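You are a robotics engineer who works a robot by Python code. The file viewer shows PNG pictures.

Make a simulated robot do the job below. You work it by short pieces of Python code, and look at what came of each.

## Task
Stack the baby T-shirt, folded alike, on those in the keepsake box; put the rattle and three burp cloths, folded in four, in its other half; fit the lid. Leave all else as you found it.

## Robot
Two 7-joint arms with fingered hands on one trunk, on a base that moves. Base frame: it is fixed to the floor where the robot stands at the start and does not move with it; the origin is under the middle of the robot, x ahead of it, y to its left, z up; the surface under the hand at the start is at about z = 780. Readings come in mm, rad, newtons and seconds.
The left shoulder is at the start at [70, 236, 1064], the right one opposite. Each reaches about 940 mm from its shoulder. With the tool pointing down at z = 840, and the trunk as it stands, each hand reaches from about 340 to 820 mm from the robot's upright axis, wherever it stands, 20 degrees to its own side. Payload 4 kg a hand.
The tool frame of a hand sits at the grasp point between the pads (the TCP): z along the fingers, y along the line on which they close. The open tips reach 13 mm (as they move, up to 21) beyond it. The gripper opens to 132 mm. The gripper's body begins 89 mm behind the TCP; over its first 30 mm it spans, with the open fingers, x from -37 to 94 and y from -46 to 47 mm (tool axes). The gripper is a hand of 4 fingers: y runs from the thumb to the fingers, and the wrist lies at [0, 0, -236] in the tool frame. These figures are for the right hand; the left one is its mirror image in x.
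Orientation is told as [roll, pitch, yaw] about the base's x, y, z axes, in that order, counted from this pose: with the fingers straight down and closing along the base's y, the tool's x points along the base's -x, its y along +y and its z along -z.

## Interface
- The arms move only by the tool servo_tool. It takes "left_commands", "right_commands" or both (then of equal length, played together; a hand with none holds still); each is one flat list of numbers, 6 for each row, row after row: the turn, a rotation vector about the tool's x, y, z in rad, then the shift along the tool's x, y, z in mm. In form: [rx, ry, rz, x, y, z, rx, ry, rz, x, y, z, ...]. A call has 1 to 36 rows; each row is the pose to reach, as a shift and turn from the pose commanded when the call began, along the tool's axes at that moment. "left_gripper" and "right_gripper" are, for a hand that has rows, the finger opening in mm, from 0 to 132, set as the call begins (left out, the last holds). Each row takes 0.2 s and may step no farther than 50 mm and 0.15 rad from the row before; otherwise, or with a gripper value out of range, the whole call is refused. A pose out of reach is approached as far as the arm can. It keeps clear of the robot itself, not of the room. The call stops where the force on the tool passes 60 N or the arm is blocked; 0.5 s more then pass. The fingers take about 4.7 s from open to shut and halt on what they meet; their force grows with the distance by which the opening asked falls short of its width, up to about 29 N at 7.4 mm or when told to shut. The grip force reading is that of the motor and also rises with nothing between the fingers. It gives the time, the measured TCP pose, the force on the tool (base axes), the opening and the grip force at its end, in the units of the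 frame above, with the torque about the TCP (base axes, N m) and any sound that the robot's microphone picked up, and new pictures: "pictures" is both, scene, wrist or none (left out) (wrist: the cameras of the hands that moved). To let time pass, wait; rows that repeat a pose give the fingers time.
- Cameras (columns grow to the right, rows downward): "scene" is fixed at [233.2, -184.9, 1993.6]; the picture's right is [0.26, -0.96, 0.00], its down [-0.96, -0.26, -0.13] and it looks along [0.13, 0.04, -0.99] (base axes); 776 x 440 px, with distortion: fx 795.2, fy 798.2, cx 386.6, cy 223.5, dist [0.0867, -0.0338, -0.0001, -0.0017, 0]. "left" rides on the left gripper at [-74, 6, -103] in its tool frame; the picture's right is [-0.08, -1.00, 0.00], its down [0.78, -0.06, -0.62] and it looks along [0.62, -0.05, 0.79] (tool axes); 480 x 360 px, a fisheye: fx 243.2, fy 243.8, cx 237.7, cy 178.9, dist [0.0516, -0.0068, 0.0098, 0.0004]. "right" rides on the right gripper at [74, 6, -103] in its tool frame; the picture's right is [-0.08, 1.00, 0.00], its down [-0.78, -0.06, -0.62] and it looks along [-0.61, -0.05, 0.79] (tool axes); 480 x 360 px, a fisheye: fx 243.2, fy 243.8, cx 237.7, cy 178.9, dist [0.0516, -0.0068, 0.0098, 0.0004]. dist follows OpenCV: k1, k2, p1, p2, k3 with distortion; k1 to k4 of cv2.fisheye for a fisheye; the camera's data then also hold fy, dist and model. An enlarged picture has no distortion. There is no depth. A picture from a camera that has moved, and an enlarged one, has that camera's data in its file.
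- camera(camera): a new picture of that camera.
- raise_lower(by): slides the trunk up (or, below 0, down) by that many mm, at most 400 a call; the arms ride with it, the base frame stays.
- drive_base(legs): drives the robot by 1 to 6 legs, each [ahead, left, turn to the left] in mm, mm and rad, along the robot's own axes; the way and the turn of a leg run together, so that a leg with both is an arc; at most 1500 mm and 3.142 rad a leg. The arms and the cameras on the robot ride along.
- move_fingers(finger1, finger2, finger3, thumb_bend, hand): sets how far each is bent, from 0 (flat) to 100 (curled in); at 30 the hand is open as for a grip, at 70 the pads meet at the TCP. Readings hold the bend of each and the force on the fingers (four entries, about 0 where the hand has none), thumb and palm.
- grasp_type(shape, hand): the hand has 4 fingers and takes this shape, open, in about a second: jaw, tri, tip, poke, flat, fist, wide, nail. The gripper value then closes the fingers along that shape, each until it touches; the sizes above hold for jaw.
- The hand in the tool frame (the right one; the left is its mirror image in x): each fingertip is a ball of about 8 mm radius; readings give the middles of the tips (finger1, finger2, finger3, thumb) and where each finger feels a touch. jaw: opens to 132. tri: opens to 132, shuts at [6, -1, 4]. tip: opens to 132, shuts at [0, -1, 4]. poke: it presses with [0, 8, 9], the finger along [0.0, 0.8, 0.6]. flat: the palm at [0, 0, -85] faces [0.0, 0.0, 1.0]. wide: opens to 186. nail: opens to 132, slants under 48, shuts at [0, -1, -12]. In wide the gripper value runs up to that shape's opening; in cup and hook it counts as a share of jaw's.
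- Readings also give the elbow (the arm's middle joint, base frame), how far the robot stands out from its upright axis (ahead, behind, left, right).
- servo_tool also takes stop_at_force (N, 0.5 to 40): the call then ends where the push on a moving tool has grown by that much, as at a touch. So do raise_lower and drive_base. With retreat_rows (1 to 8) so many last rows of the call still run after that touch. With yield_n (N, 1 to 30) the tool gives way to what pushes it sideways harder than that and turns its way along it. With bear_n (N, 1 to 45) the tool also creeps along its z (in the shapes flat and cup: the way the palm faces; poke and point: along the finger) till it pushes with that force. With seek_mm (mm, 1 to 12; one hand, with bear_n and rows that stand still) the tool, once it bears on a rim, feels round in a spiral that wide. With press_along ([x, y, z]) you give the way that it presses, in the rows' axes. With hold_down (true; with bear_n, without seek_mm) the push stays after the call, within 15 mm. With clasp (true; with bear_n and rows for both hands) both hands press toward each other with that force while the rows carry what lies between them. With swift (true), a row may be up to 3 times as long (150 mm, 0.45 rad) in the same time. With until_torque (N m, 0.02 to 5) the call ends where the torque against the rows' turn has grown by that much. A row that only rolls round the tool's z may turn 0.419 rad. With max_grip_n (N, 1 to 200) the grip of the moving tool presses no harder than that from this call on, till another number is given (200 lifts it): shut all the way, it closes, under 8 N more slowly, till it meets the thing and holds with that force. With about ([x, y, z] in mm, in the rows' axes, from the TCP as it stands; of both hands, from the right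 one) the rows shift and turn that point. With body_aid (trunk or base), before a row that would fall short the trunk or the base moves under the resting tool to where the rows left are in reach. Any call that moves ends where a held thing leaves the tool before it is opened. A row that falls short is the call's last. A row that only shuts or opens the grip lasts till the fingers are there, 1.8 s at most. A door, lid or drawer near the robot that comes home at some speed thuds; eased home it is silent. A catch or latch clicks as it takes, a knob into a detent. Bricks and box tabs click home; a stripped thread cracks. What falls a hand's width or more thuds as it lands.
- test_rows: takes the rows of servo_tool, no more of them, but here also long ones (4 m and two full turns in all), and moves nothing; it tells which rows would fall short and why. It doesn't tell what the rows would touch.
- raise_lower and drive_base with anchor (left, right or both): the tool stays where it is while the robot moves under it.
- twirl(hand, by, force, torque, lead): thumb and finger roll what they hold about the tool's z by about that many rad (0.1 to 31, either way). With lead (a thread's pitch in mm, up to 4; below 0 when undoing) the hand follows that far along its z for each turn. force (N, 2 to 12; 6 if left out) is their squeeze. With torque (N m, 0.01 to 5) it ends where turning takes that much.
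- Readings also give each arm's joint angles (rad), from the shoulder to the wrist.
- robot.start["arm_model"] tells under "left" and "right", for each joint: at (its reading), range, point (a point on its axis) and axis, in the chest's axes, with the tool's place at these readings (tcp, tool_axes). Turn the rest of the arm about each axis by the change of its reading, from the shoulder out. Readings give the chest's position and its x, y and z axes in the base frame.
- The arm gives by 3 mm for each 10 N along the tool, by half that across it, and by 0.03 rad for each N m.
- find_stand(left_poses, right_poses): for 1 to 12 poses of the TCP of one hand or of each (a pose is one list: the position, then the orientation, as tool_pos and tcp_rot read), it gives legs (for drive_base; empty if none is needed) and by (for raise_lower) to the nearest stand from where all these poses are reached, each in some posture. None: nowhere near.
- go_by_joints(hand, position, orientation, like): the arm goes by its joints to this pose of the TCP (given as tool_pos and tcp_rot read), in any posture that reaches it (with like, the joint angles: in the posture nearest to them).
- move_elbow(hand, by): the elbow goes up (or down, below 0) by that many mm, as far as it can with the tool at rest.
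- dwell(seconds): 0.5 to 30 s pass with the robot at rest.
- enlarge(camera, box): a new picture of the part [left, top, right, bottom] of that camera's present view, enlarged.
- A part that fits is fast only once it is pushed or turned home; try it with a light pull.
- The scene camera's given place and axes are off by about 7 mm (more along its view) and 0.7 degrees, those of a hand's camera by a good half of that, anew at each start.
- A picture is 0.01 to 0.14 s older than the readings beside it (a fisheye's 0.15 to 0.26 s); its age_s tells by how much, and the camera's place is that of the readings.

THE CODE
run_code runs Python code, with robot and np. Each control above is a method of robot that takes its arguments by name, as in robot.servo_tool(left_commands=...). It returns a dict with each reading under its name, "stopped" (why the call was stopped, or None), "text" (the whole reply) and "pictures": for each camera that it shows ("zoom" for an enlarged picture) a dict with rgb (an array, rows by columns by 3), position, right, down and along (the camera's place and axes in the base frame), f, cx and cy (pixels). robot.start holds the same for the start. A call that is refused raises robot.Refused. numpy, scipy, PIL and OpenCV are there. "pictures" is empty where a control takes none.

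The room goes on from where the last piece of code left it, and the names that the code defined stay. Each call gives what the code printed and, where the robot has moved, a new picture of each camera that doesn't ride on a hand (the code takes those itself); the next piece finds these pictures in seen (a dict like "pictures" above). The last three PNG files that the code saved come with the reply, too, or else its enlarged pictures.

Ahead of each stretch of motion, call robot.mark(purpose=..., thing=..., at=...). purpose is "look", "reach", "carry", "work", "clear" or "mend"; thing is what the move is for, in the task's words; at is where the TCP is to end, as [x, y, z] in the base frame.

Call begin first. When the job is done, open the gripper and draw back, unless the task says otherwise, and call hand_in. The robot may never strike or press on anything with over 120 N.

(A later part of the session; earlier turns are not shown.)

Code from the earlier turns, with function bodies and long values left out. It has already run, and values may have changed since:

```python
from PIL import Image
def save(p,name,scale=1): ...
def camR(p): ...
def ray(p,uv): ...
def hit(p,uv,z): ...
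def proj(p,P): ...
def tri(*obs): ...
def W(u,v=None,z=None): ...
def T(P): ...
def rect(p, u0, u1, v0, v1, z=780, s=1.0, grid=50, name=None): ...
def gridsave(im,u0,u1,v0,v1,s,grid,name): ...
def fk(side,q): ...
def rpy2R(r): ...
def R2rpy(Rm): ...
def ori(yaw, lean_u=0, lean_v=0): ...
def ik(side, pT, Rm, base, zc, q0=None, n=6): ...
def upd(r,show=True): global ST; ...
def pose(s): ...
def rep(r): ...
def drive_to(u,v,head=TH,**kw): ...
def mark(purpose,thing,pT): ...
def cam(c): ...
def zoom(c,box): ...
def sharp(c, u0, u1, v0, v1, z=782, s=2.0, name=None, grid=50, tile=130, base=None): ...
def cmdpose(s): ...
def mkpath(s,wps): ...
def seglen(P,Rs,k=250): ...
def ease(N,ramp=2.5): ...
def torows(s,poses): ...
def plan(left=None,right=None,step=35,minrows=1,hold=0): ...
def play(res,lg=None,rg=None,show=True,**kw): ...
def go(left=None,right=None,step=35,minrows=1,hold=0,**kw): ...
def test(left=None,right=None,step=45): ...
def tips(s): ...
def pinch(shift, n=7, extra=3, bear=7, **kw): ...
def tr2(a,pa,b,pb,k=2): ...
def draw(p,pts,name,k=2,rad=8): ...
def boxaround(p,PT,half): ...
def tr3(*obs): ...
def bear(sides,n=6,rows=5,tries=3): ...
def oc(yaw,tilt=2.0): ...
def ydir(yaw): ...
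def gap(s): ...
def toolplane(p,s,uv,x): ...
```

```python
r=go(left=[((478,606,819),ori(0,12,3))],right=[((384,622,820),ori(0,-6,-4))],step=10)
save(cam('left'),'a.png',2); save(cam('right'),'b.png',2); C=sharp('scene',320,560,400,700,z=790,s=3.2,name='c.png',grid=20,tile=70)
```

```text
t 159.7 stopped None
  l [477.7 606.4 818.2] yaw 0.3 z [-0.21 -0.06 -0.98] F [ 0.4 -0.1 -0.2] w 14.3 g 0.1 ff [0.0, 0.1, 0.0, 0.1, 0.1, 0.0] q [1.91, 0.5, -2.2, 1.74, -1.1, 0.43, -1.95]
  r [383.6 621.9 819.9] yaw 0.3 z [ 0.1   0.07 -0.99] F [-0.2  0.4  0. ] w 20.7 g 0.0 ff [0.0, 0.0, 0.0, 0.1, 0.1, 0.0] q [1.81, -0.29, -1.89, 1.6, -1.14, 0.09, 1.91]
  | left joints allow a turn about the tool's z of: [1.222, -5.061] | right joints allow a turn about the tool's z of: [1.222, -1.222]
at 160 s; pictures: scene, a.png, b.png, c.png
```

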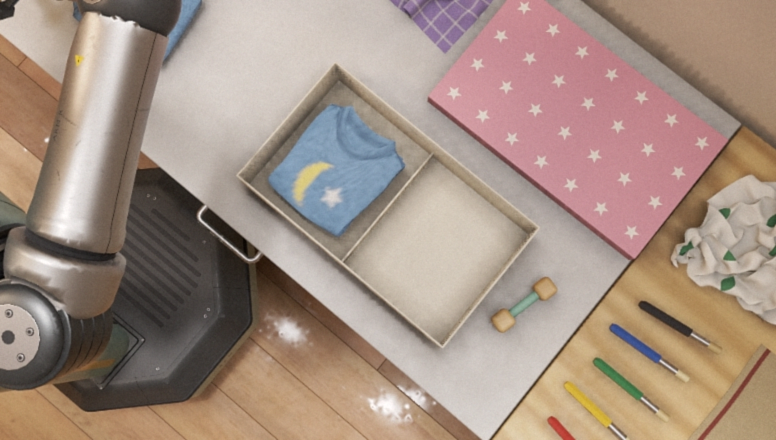

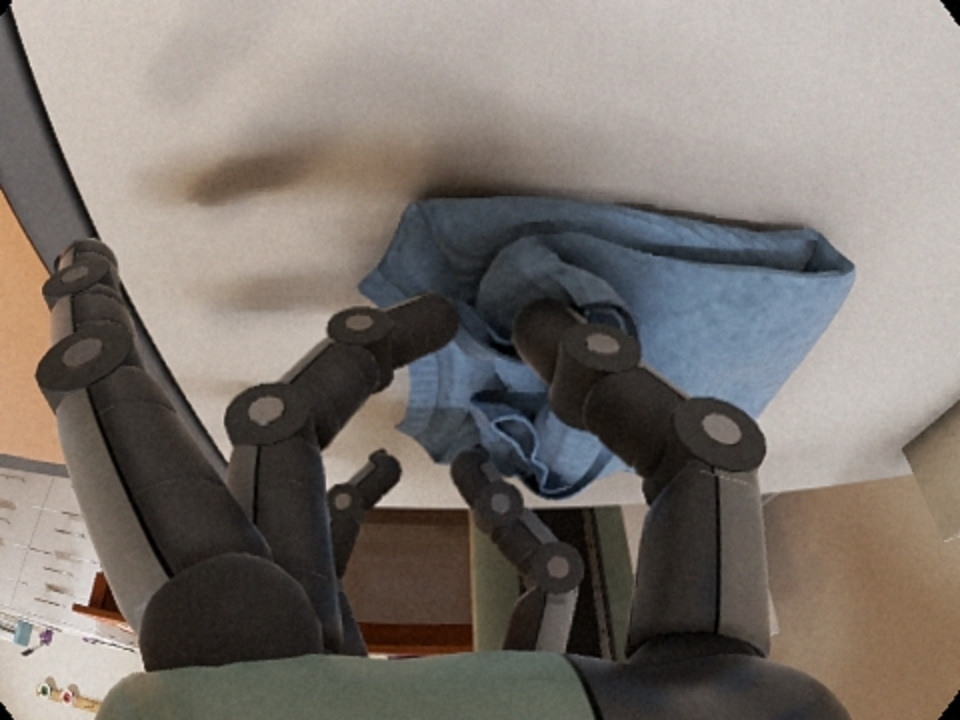

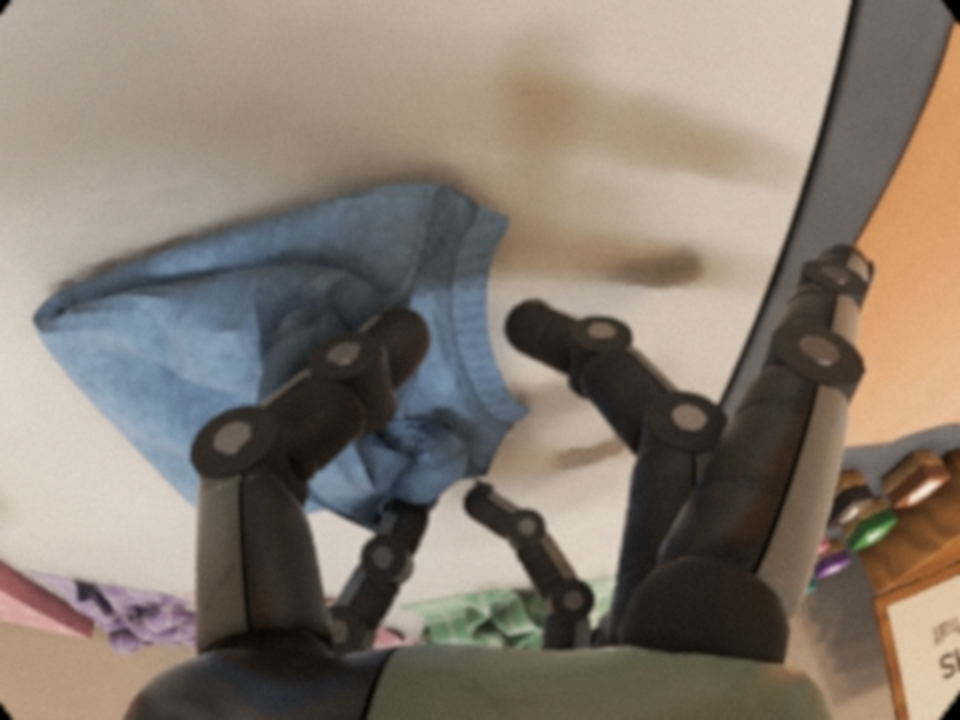

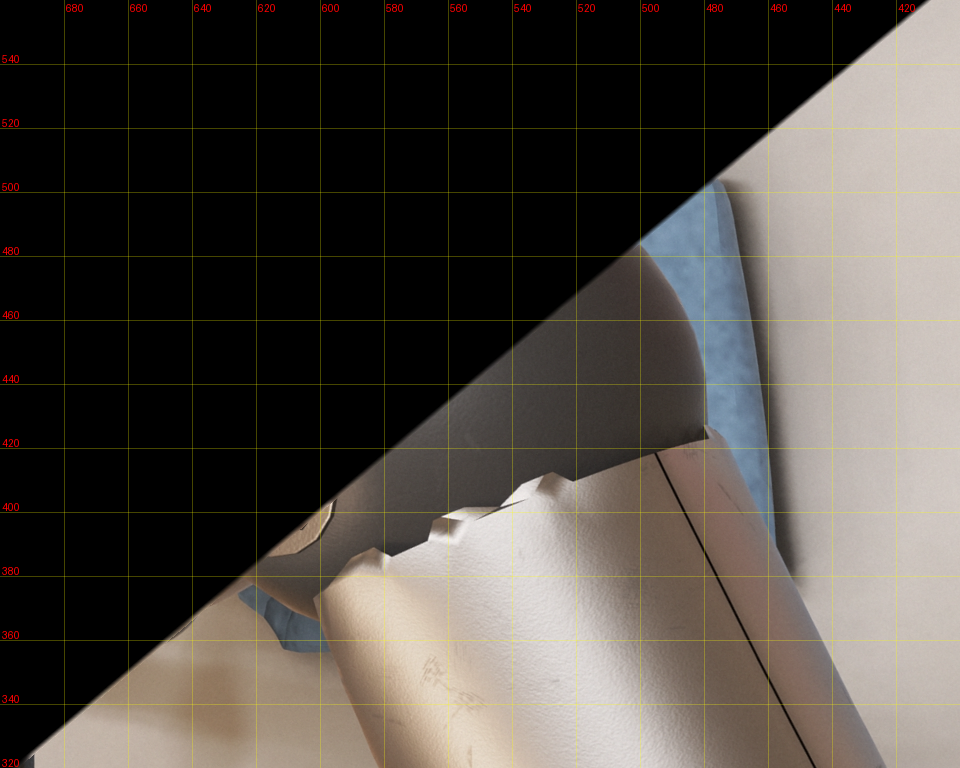

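```python
mark('reach','baby T-shirt',(490,540,890))
r=go(left=[((482,610,850),ori(0,12,0)),((500,560,900),ori(0,10,0))],right=[((382,620,850),ori(0,-6,-4)),((372,520,900),ori(0,-5,-2))],step=25)
A=sharp('left',320,540,420,670,z=795,s=4,name='a.png',grid=20,tile=90); B=sharp('right',320,540,420,670,z=795,s=4,name='b.png',grid=20,tile=90)
```

```text
t 161.9 stopped None
  l [500.1 559.4 900.2] yaw -0.2 z [-0.18  0.01 -0.98] F [ 0.2  0.3 -0.3] w 14.3 g 0.0 ff [0.1, 0.0, 0.0, 0.0, 0.0, 0.0] q [2.03, 0.34, -2.12, 1.65, -1.23, 0.56, -1.9]
  r [372.4 519.8 900. ] yaw -0.1 z [ 0.09  0.04 -1.  ] F [-0.   0.3  0.1] w 20.7 g 0.0 ff [0.1, 0.0, 0.0, 0.1, 0.1, 0.1] q [2.01, -0.01, -1.81, 1.97, -1.18, 0.21, 2.0]
  | left joints allow a turn about the tool's z of: [1.222, -4.887] | right joints allow a turn about the tool's z of: [1.047, -4.712]
at 162 s; pictures: scene, a.png, b.png
```

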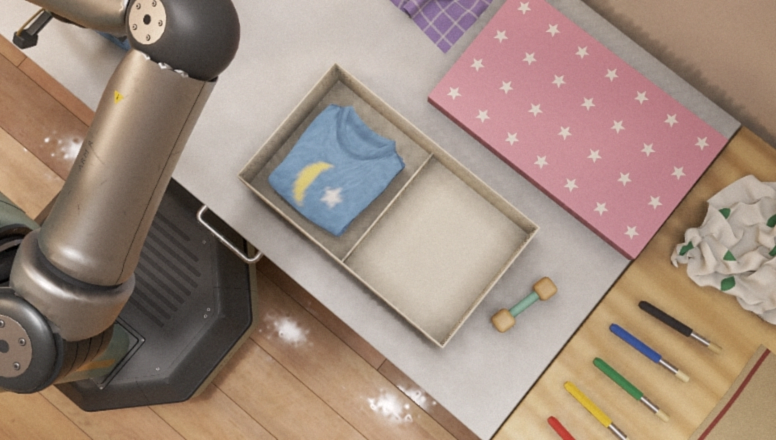

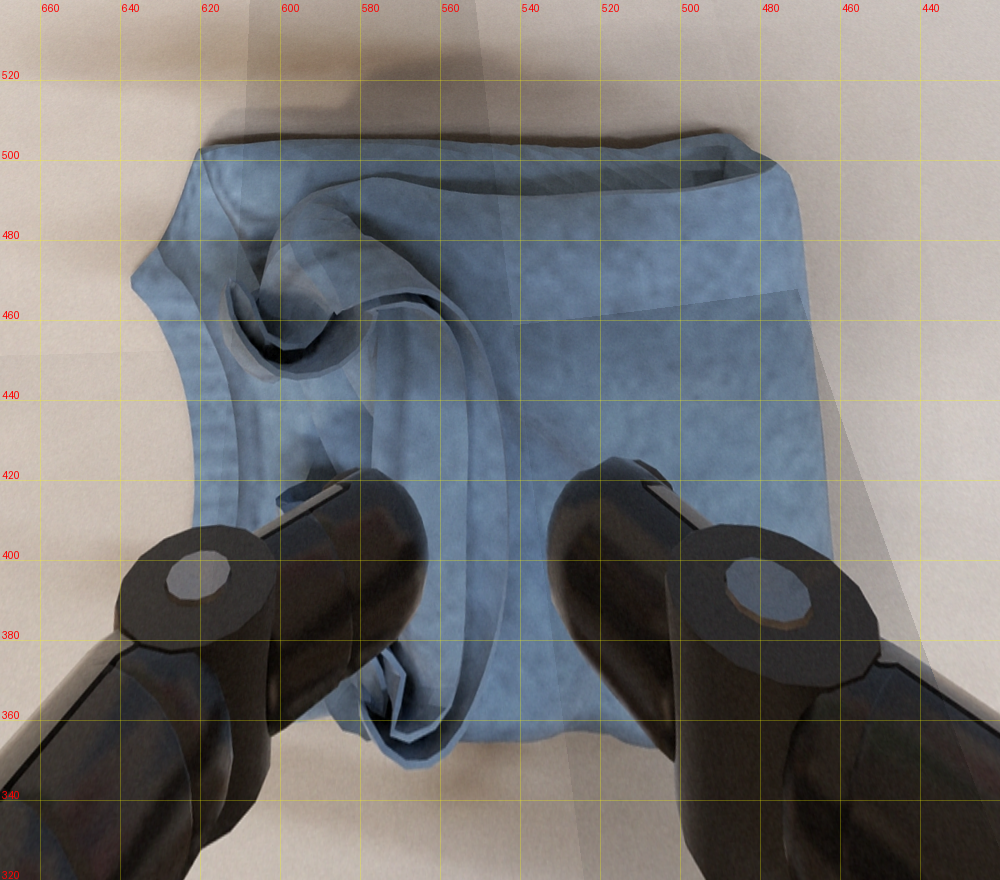

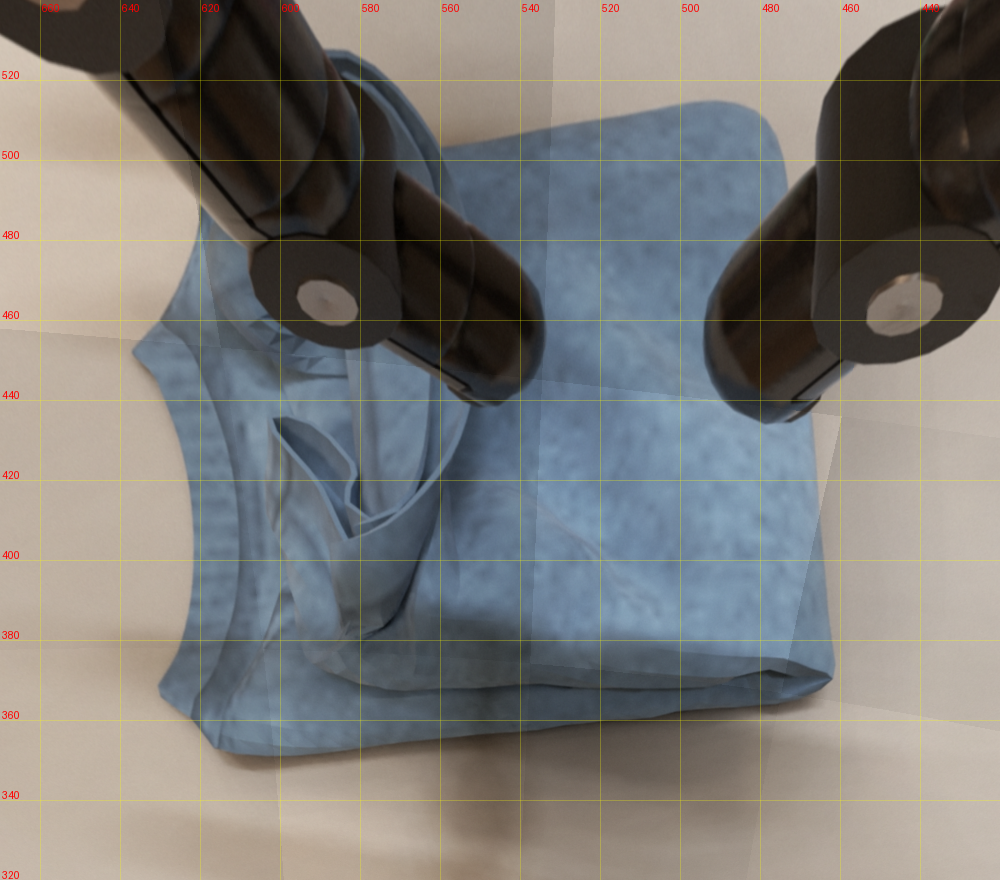

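```python
mark('mend','baby T-shirt',(439,557,822))
r=go(left=[((452,558,865),ori(0,10,0)),((440,557,850),ori(0,10,0))],right=[((366,470,890),ori(0,-6,-2)),((364,440,875),ori(0,-6,-2))],step=22,lg=24,rg=28)
zl=zoom('left',[150,60,330,240]); draw(zl,[(439,537,818),(439,576,817)],'a.png'); zr=zoom('right',[200,110,380,290]); draw(zr,[(439,537,818),(439,576,817)],'b.png')
```

```text
t 163.6 stopped None
  l [439.9 556.5 849.3] yaw -0.1 z [-0.17  0.   -0.98] F [ 0.1  0.  -0.3] w 23.5 g 0.1 ff [0.1, 0.1, 0.0, 0.0, 0.0, 0.0] q [1.95, 0.43, -2.09, 1.89, -1.16, 0.39, -1.73]
  r [363.6 439.8 876. ] yaw 0.4 z [ 0.1   0.03 -0.99] F [-0.1  0.3  0.2] w 28.2 g 0.0 ff [0.0, 0.0, 0.1, 0.1, 0.0, 0.0] q [1.99, 0.17, -1.88, 2.2, -1.16, 0.1, 2.0]
  | left joints allow a turn about the tool's z of: [1.396, -4.712] | right joints allow a turn about the tool's z of: [1.047, -5.061]
at 164 s; pictures: scene, a.png, b.png
```

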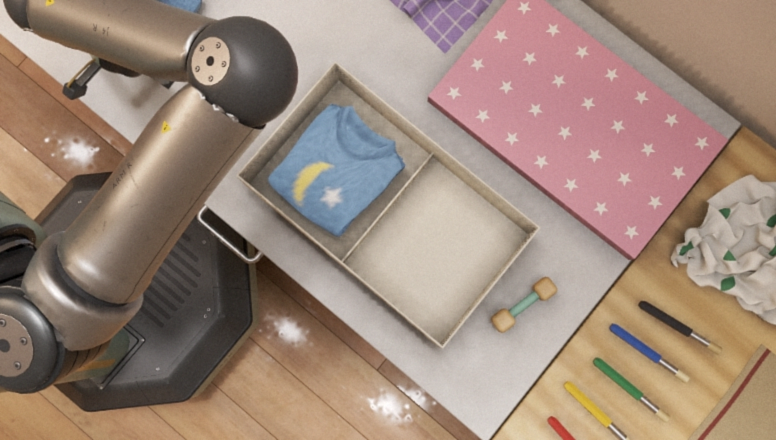

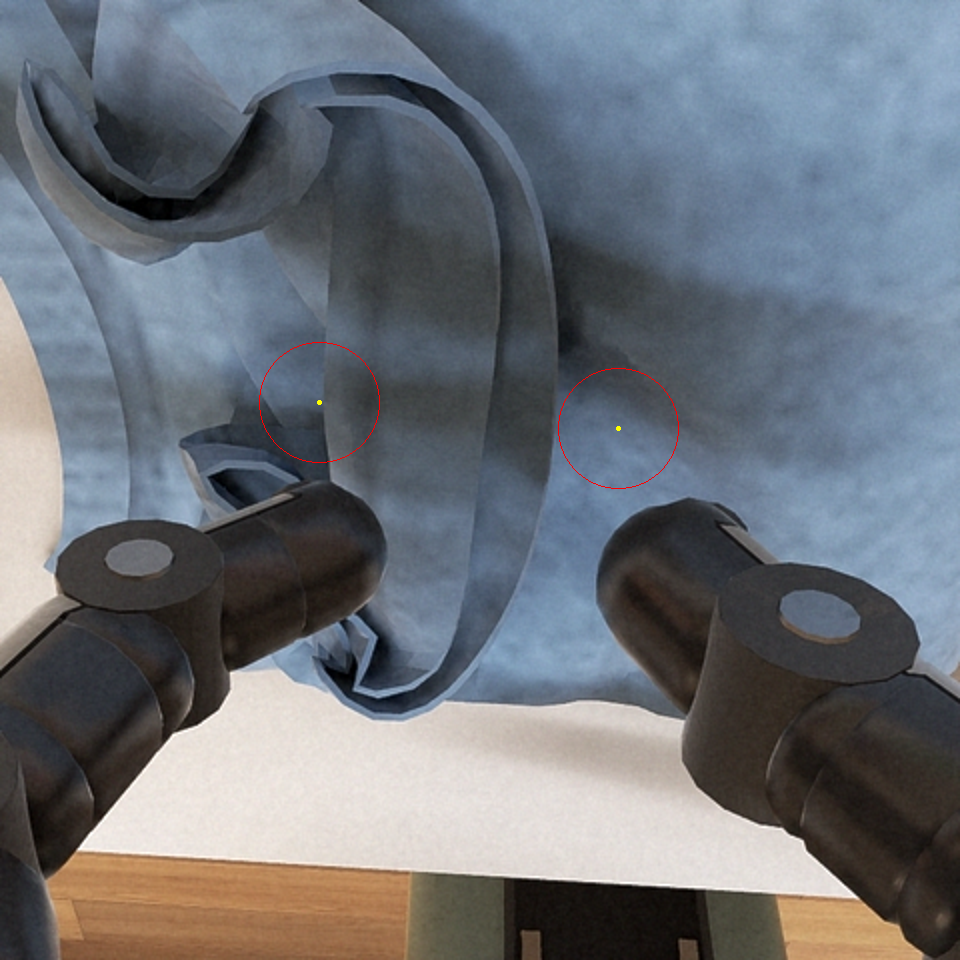

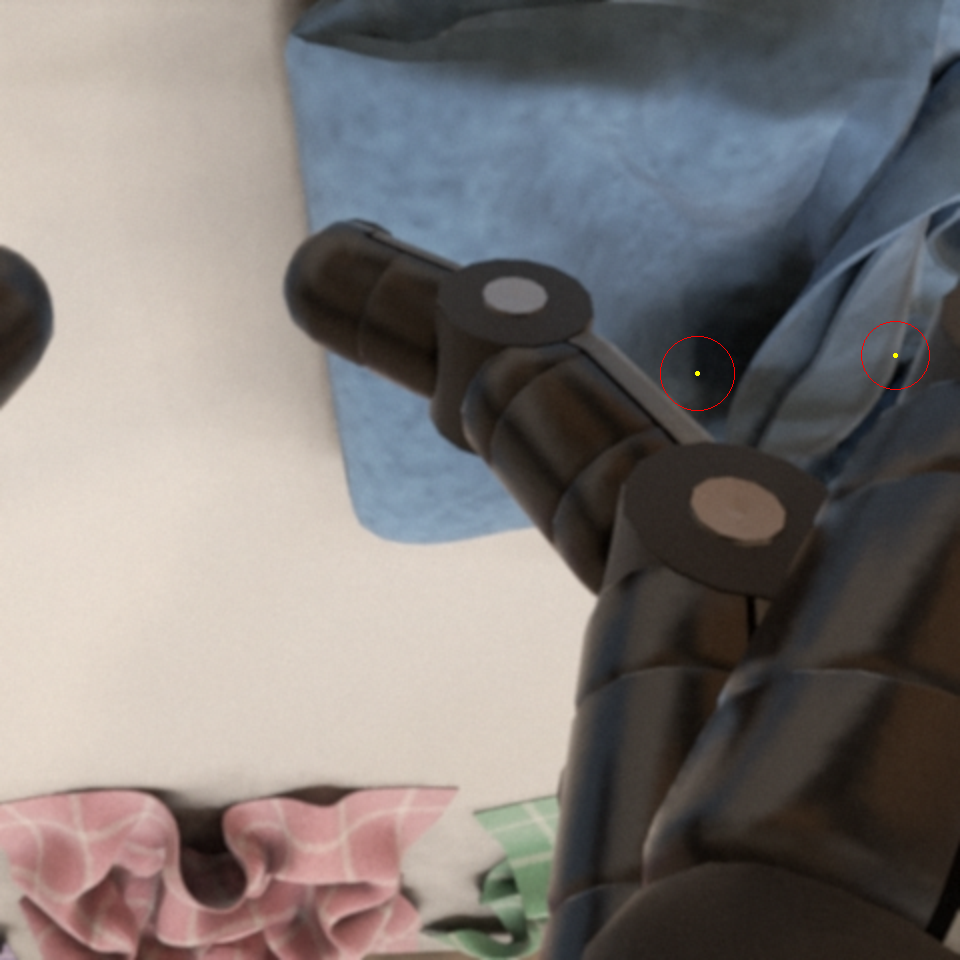

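```python
r=go(left=[(439,553,835),(439,553,821)],step=12,show=False)
r=go(left=[(439,562,821)],minrows=5,hold=1,lg=0)
print(gap('left'))
save(zoom('left',[150,60,330,240]),'a.png',1.5)
r=go(left=[(438,580,834),((437,606,826),ori(0,10,8))],step=9)
print(gap('left'))
save(cam('left'),'b.png',2); B=sharp('right',320,540,420,670,z=795,s=4,name='c.png',grid=20,tile=90)
```

```text
t 167.7 stopped None
  l [439.6 562.  821.2] yaw -0.1 z [-0.17  0.   -0.98] F [-0.3  0.3 -0.2] w 0.0 g 13.5 ff [0.0, 0.1, 0.0, 0.0, 0.1, 0.1] q [1.9, 0.43, -2.11, 1.88, -1.13, 0.33, -1.74]
  r [363.6 439.8 876.1] yaw 0.4 z [ 0.1   0.03 -0.99] F [-0.1 -0.   0.2] w 28.2 g 0.1 ff [0.1, 0.0, 0.0, 0.0, 0.0, 0.1] q [1.99, 0.17, -1.88, 2.2, -1.16, 0.1, 2.0]
  | left joints allow a turn about the tool's z of: [1.396, -4.712]
11.7
t 169.6 stopped None
  l [436.7 606.8 825.7] yaw 0.8 z [-0.17 -0.14 -0.98] F [-0.1  0.4 -0.4] w 0.0 g 14.2 ff [0.1, 0.0, 0.0, 0.1, 0.0, 0.0] q [1.93, 0.66, -2.15, 1.95, -1.06, 0.34, -1.88]
  r [363.6 440.2 876.2] yaw 0.4 z [ 0.1   0.03 -0.99] F [-0.4  0.   0.3] w 28.2 g 0.0 ff [0.1, 0.0, 0.0, 0.1, 0.1, 0.1] q [1.99, 0.17, -1.88, 2.2, -1.16, 0.1, 2.0]
  | left joints allow a turn about the tool's z of: [1.222, -4.887]
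11.7
at 170 s; pictures: scene, a.png, b.png, c.png
```

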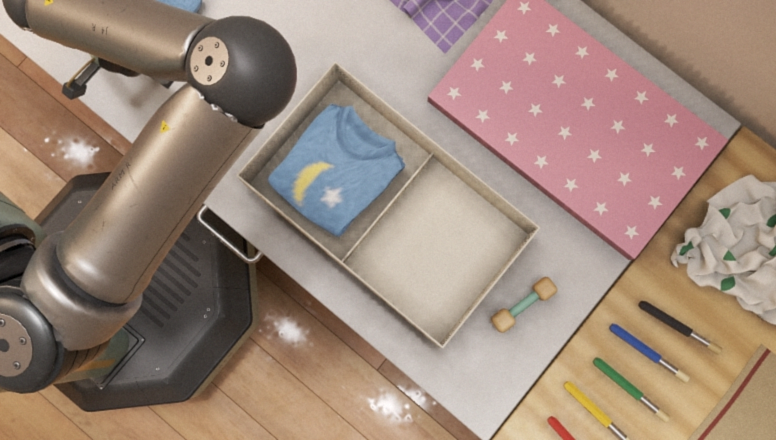

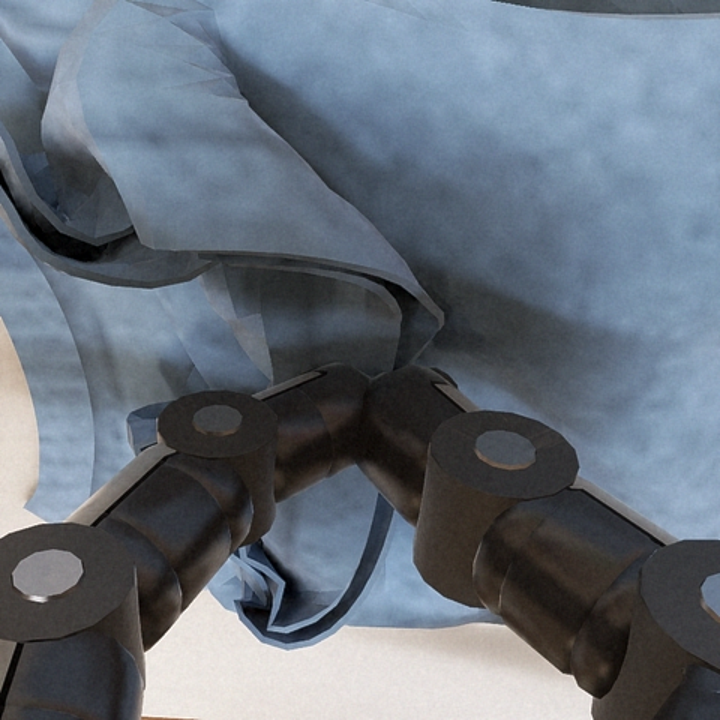

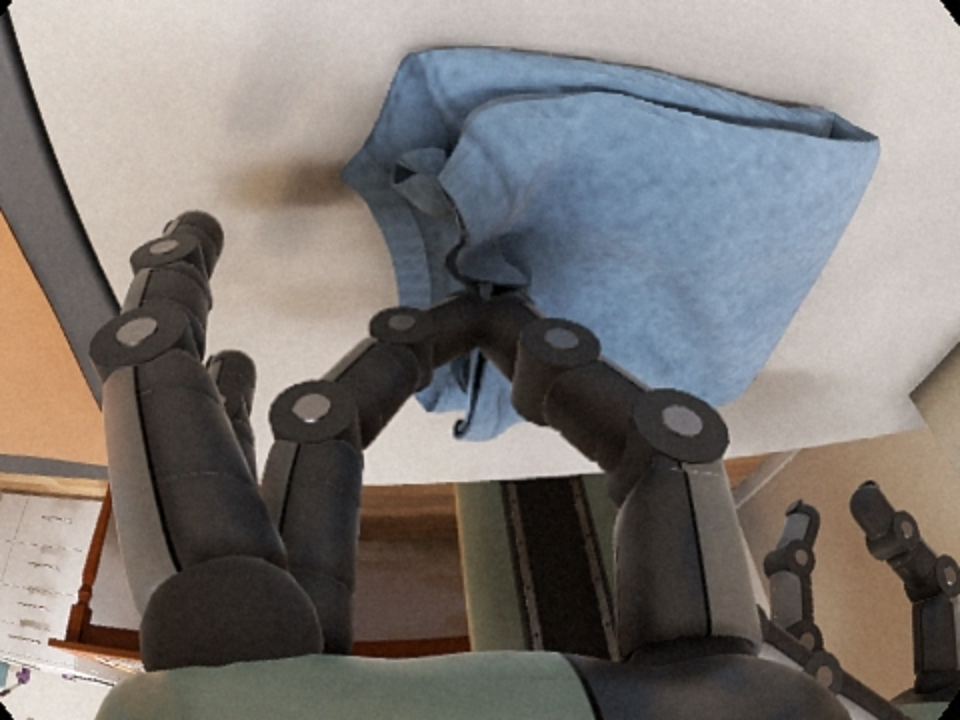

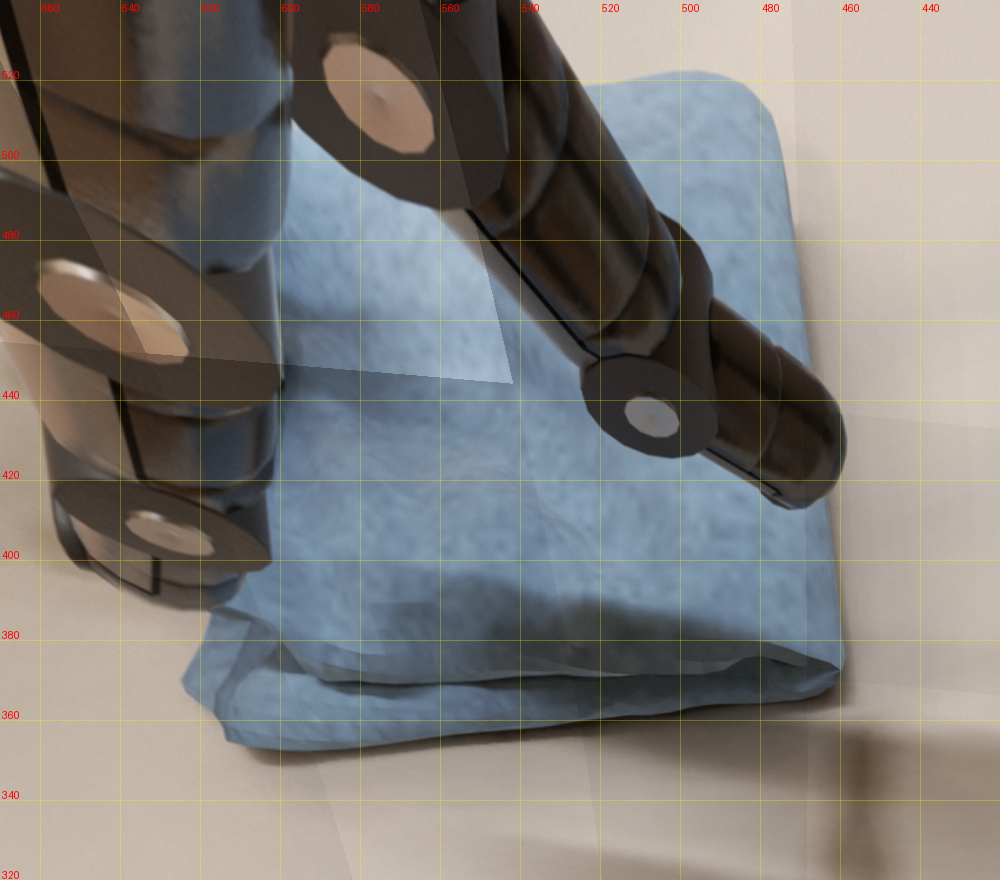

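```python
r=go(left=[((436,620,817),ori(0,10,8))],step=7,show=False)
mark('clear','baby T-shirt',(440,630,860))
r=go(left=[(436,625,817)],minrows=4,lg=14,show=False)
mark('reach','baby T-shirt',(490,500,880))
r=go(left=[((438,636,835),ori(0,10,5)),((470,600,885),ori(0,11,0)),((495,520,885),ori(0,12,0))],step=25,lg=36)
A=sharp('left',320,540,420,670,z=795,s=4,name='a.png',grid=20,tile=90); B=sharp('right',320,540,420,670,z=795,s=4,name='b.png',grid=20,tile=90); save(A['p'],'c.png',2)
```

```text
t 175.1 stopped None
  l [495.3 519.7 885.7] yaw 0.0 z [-0.2  -0.   -0.98] F [ 0.2  0.2 -0.6] w 33.4 g 0.1 ff [0.0, 0.1, 0.0, 0.0, 0.0, 0.0] q [1.98, 0.26, -2.08, 1.6, -1.22, 0.57, -1.86]
  r [363.6 439.6 876.1] yaw 0.4 z [ 0.1   0.03 -0.99] F [-0.1 -0.   0.1] w 28.2 g 0.1 ff [0.0, 0.0, 0.0, 0.0, 0.0, 0.0] q [1.99, 0.17, -1.88, 2.2, -1.16, 0.1, 2.0]
  | left joints allow a turn about the tool's z of: [1.396, -4.887]
at 175 s; pictures: scene, a.png, b.png, c.png
```

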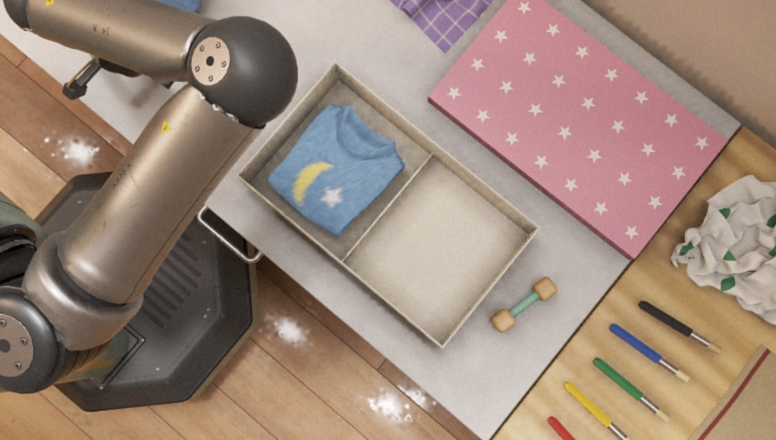

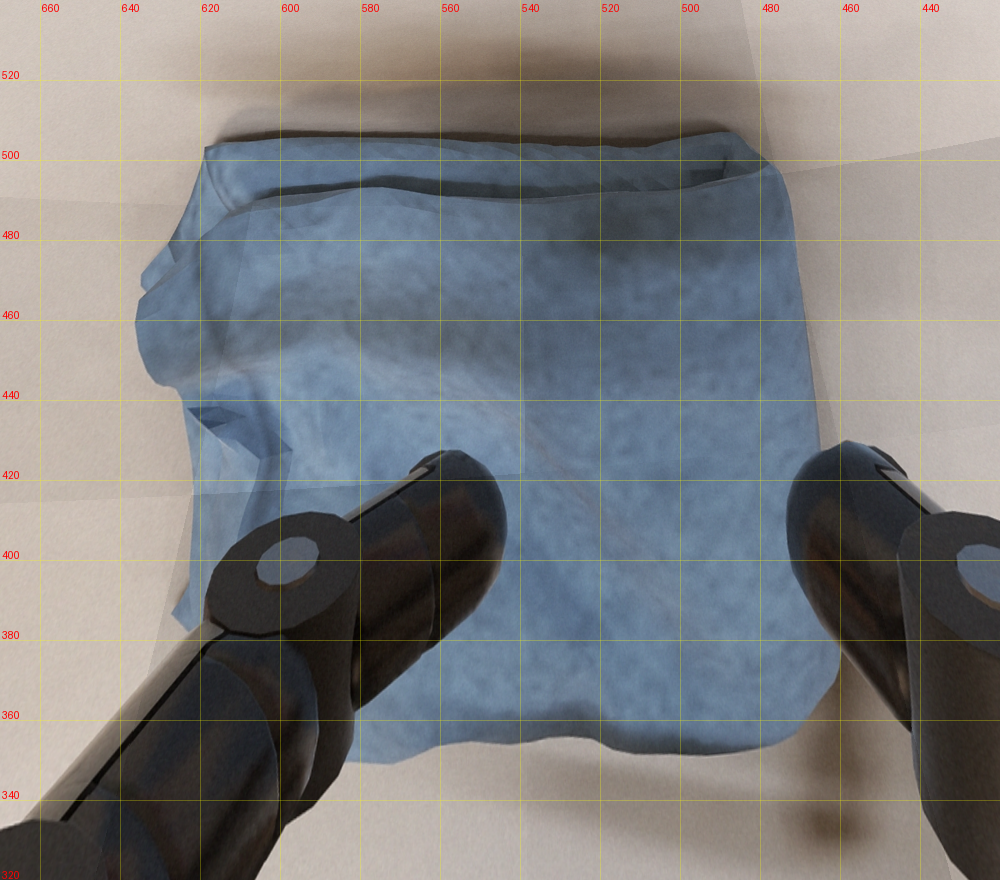

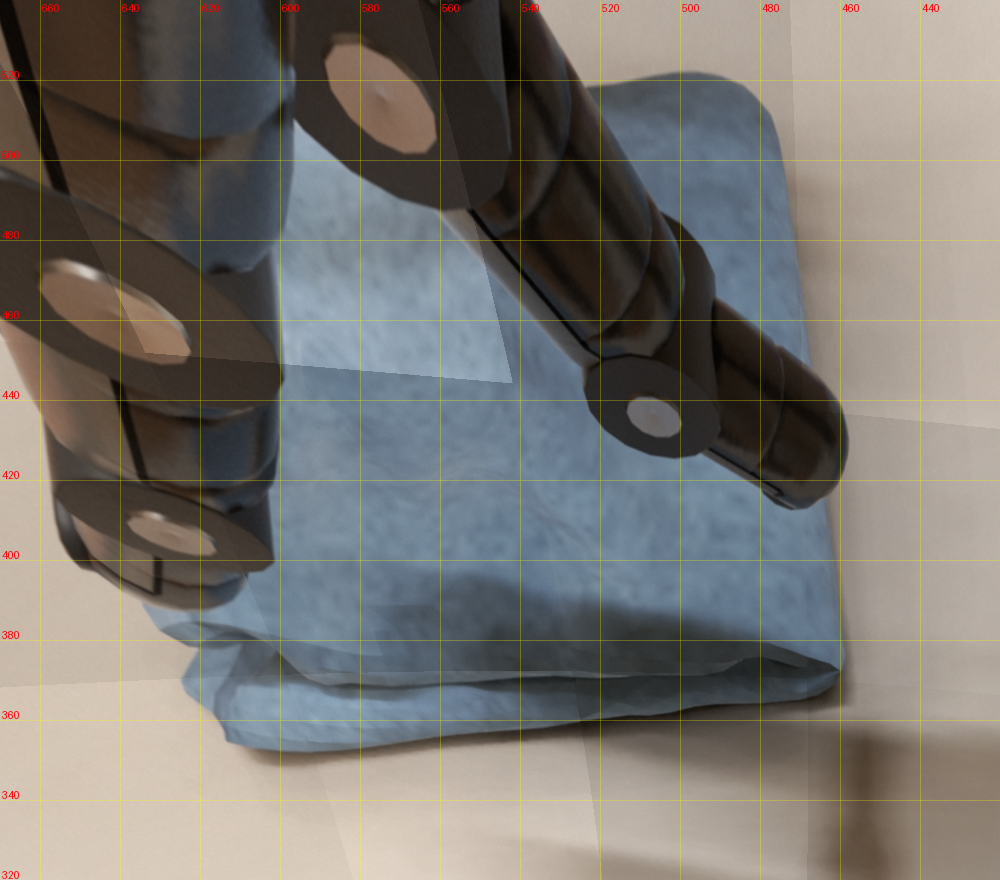

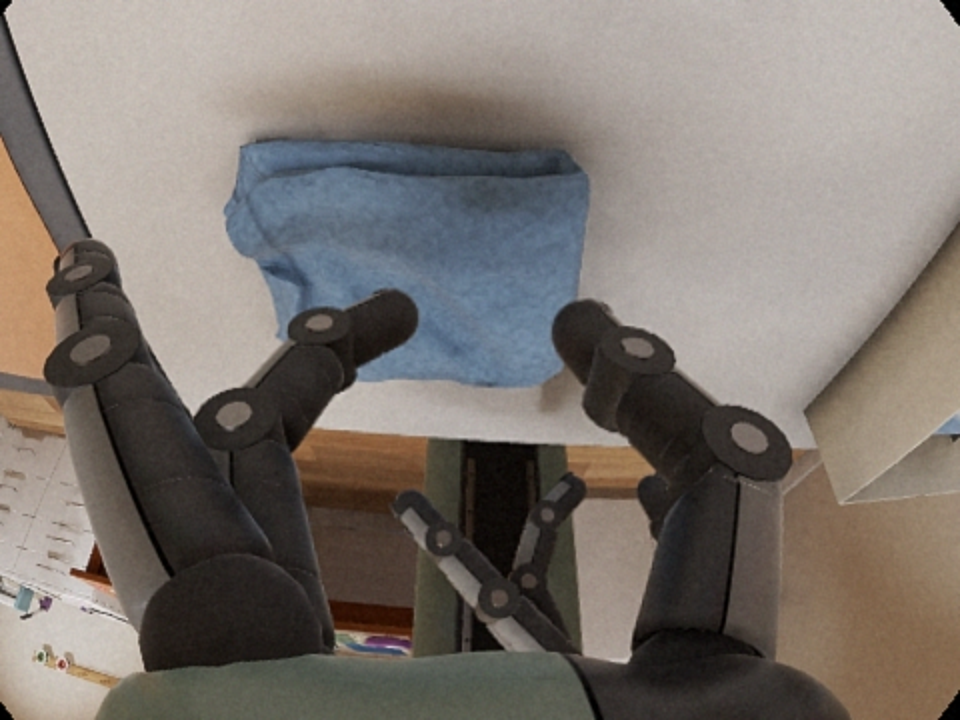

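```python
def ol(yaw,tilt=0,side=0):
    # tilt: wrist toward the thumb; side: wrist toward the direction that is +u at yaw 0
    a=np.radians(yaw); return ori(yaw,tilt*np.sin(a)+side*np.cos(a),-tilt*np.cos(a)+side*np.sin(a))
mark('reach','baby T-shirt',(483,484,797))
r=go(left=[((484,486,850),ol(6.7,8,11)),(483,484,825),(483,484,800)],right=[((385,472,850),ol(6.7,8,-6)),(387,473,825),(387,473,800)],step=20,lg=31,rg=31,show=False)
r=bear(['left','right'],8)
print(tips('left'),tips('right'))
save(cam('left'),'a.png',1.5); save(cam('right'),'b.png',1.5)
```

```text
t 178.9 stopped None
  l [481.6 483.8 795.8] yaw 5.8 z [-0.21  0.11 -0.97] F [-0.2  0.1  7.8] w 30.8 g 0.0 ff [0.1, 0.1, 0.0, 0.0, 3.4, 0.0] q [1.8, 0.06, -2.13, 1.46, -1.21, 0.47, -1.68]
  r [387.9 473.6 798.9] yaw 6.7 z [ 0.09  0.15 -0.98] F [-0.1 -2.2  7.6] w 31.7 g 0.0 ff [0.0, 0.1, 0.0, 0.1, 5.1, 0.0] q [1.81, 0.16, -2.0, 2.05, -1.0, -0.1, 1.74]
  | left joints allow a turn about the tool's z of: [1.571, -4.712] | right joints allow a turn about the tool's z of: [1.396, -4.887]
[[495.95 586.26 817.72]
 [478.26 508.09 794.42]
 [451.55 581.06 825.75]
 [482.83 460.51 789.7 ]] [[352.16 567.71 820.07]
 [385.81 497.34 797.62]
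 [397.85 575.47 826.85]
 [391.54 450.22 791.95]]
at 179 s; pictures: scene, a.png, b.png
```

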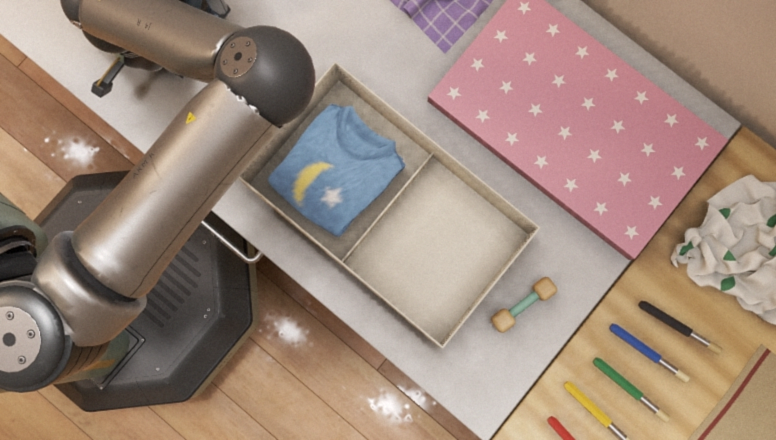

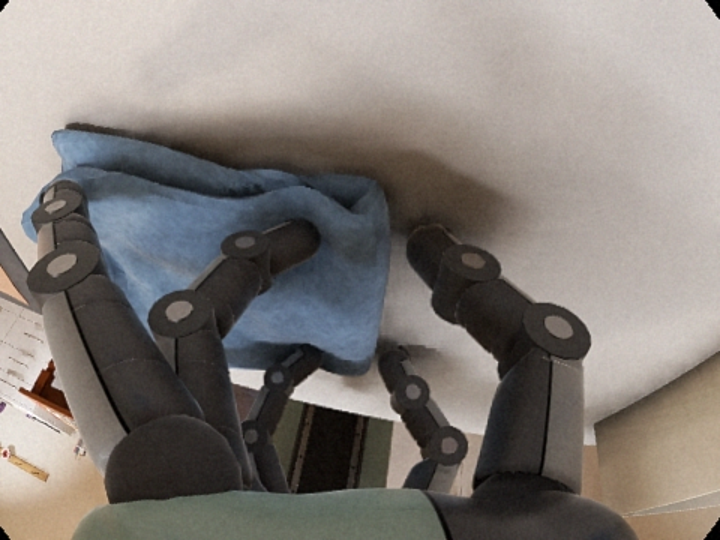

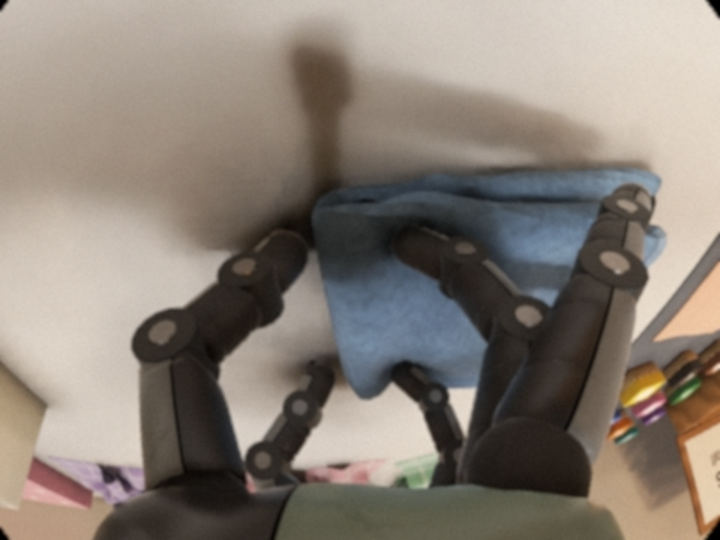

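```python
r=pinch({'left':9*ydir(6.7),'right':9*ydir(6.7)},n=6,extra=3,bear=7,max_grip_n=18)
print(gap('left'),gap('right'))
mark('carry','baby T-shirt',(365,186,847))
pl_=T(pose('left')[0]); pr_=T(pose('right')[0])
r=go(left=[pl_+[0,1,12],pl_+[-1,10,55]],right=[pr_+[0,1,12],pr_+[-1,10,53]],step=12,minrows=5)
print(gap('left'),gap('right'))
save(cam('left'),'a.png',2); save(cam('right'),'b.png',2)
```

```text
t 181.2 stopped None
  l [479.9 493.2 795.2] yaw 5.8 z [-0.21  0.12 -0.97] F [-0.6 -0.7  6. ] w 5.9 g 18.1 ff [0.0, 0.0, 0.0, 0.0, 0.0, 0.0] q [1.8, 0.08, -2.14, 1.48, -1.21, 0.46, -1.68]
  r [387.  483.3 798.4] yaw 6.7 z [ 0.09  0.16 -0.98] F [0.1 0.1 6.3] w 6.4 g 18.0 ff [0.0, 0.0, 0.0, 0.0, 0.1, 0.1] q [1.8, 0.14, -1.99, 2.04, -1.0, -0.1, 1.74]
  | left joints allow a turn about the tool's z of: [1.571, -4.712] | right joints allow a turn about the tool's z of: [1.396, -4.887]
21.2 21.2
t 183.0 stopped None
  l [479.5 504.6 848.7] yaw 5.9 z [-0.21  0.11 -0.97] F [ 0.1  0.3 -0.6] w 6.6 g 18.0 ff [0.1, 0.1, 0.1, 0.0, 0.1, 0.1] q [1.9, 0.14, -2.09, 1.56, -1.27, 0.52, -1.69]
  r [385.5 493.2 851.3] yaw 6.6 z [ 0.09  0.15 -0.98] F [ 0.2  0.1 -0.3] w 6.8 g 17.9 ff [0.0, 0.0, 0.1, 0.0, 0.0, 0.1] q [1.88, 0.14, -1.89, 2.06, -1.07, 0.01, 1.8]
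  | left joints allow a turn about the tool's z of: [1.571, -4.712] | right joints allow a turn about the tool's z of: [1.222, -5.061]
21.2 18.3
at 183 s; pictures: scene, a.png, b.png
```

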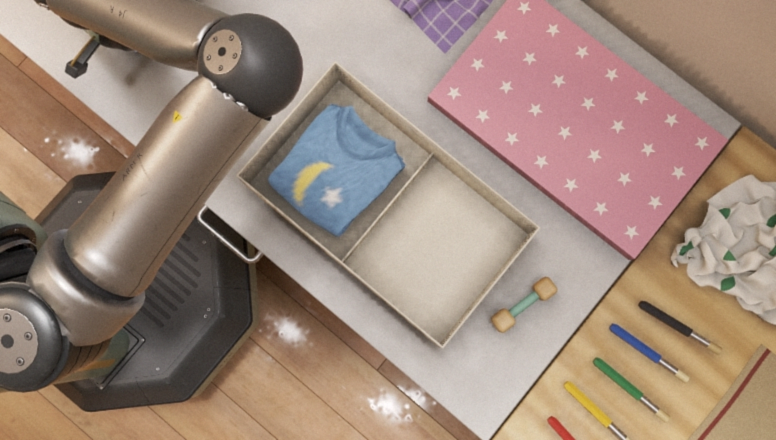

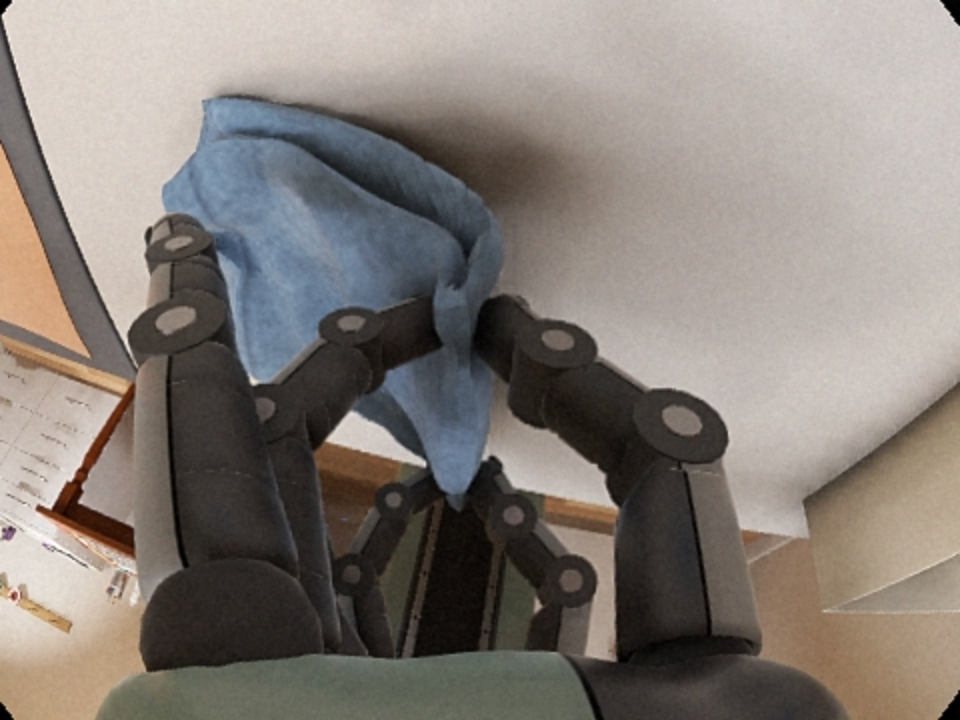

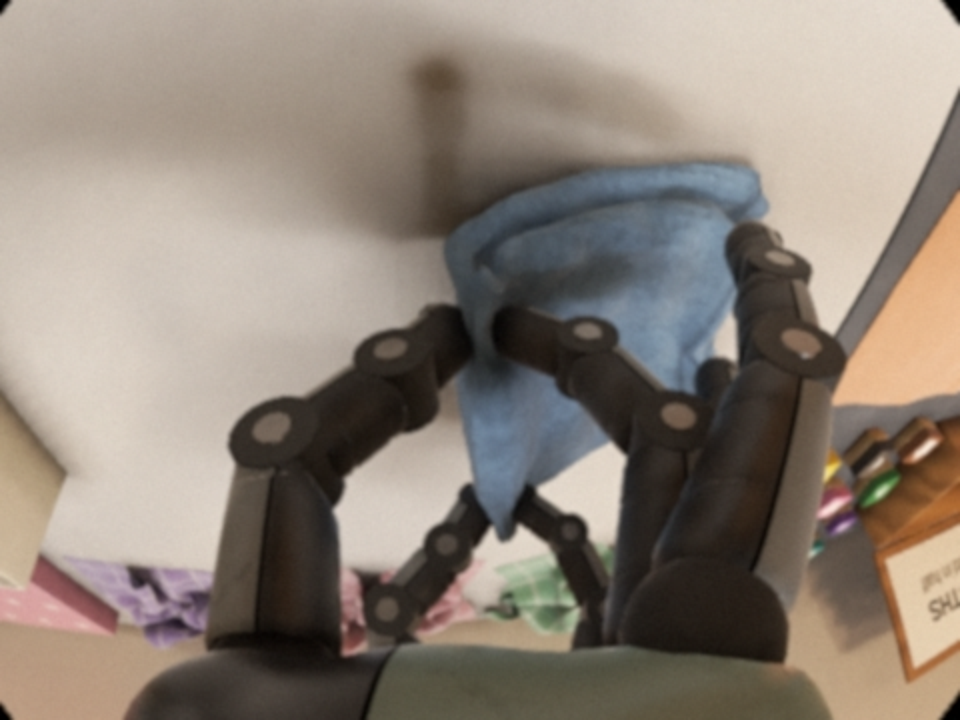

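```python
z=zoom('right',[400,240,480,350]); Image.fromarray(z['rgb']).rotate(180).resize((960,960),Image.BICUBIC).save('a.png')
```

```text
at 183 s; pictures: a.png
```

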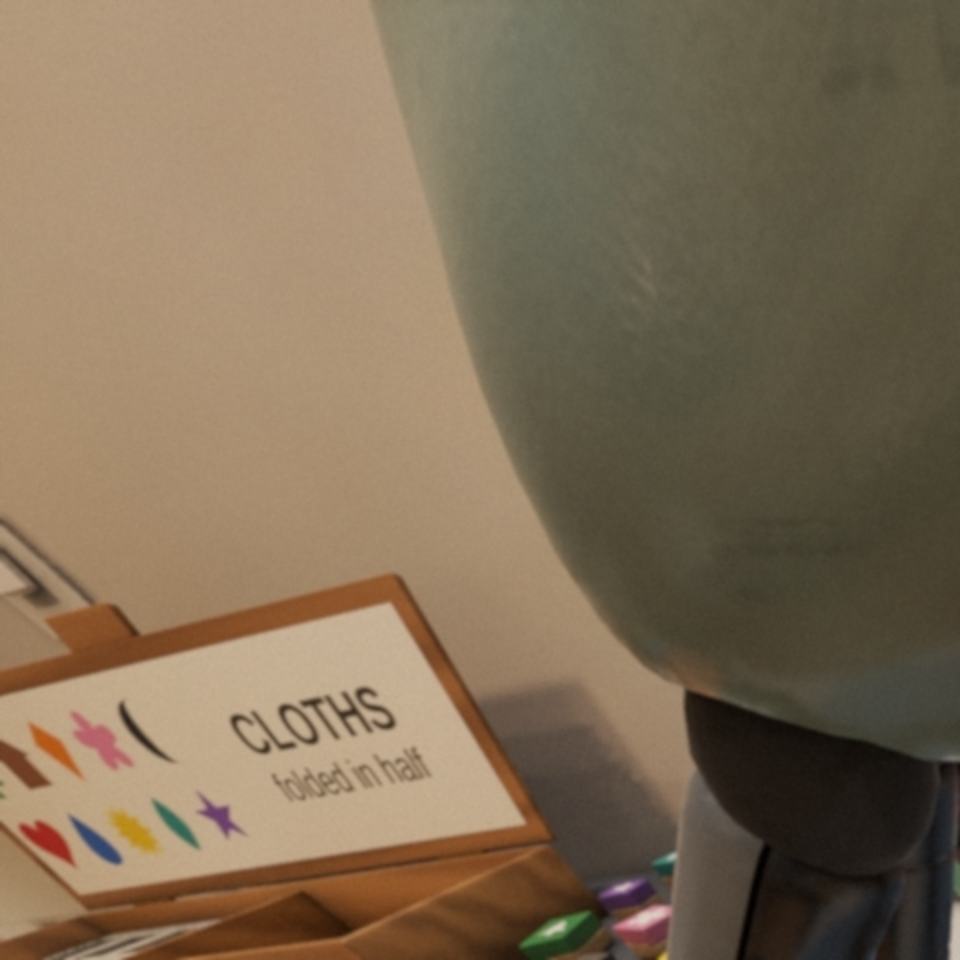

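```python
def pair(M,psi,d,tilt=0,sl=11,sr=-6,dz=2.0):
    a=np.radians(psi); e=np.array([np.cos(a),np.sin(a),0]); M=np.array(M,float)
    return (M+d*e,ol(psi,tilt,sl)),(M-d*e+[0,0,dz],ol(psi,tilt,sr))
def gopair(lst,**kw):
    ps=[pair(*x) for x in lst]; return go(left=[p[0] for p in ps],right=[p[1] for p in ps],**kw)
lst=[((430,535,915),7,47,4),((432,555,980),9,47,0),((450,525,1030),30,47,0,11,-7),((475,470,1045),62,47,0,10,-8),((490,432,1045),90,47,0,10,-9)]
ps=[pair(*x) for x in lst]; test(left=[p[0] for p in ps],right=[p[1] for p in ps])
r=gopair(lst,step=22)
print(gap('left'),gap('right'))
save(cam('left'),'a.png',2); save(cam('right'),'b.png',2)
```

```text
every row is in reach
left fingertips at the last pose, as now bent (base frame): [[575.0, 292.0, 1039.0], [627.0, 244.0, 1041.0], [552.0, 253.0, 1049.0], [646.0, 235.0, 1042.0]]
right fingertips at the last pose, as now bent (base frame): [[524.0, 164.0, 1040.0], [593.0, 158.0, 1043.0], [543.0, 205.0, 1048.0], [610.0, 151.0, 1044.0]]
t 188.7 stopped None
  l [ 489.9  478.4 1045. ] yaw 89.7 z [-0.   -0.17 -0.98] F [ 0.   0.  -0.4] w 5.7 g 18.3 ff [0.0, 0.1, 0.0, 0.0, 0.1, 0.0] q [2.22, 0.4, -1.85, 1.76, -1.24, 0.61, -0.15]
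  r [ 490.8  385.2 1047.4] yaw 90.3 z [-0.    0.16 -0.99] F [-0.4  0.1 -0.2] w 6.6 g 18.0 ff [0.0, 0.0, 0.1, 0.1, 0.0, 0.0] q [2.36, 0.39, -2.05, 1.8, -1.06, 0.69, -0.1]
  | left joints allow a turn about the tool's z of: [3.142, -3.142] | right joints allow a turn about the tool's z of: [3.142, -3.142]
19.9 18.3
at 189 s; pictures: scene, a.png, b.png
```

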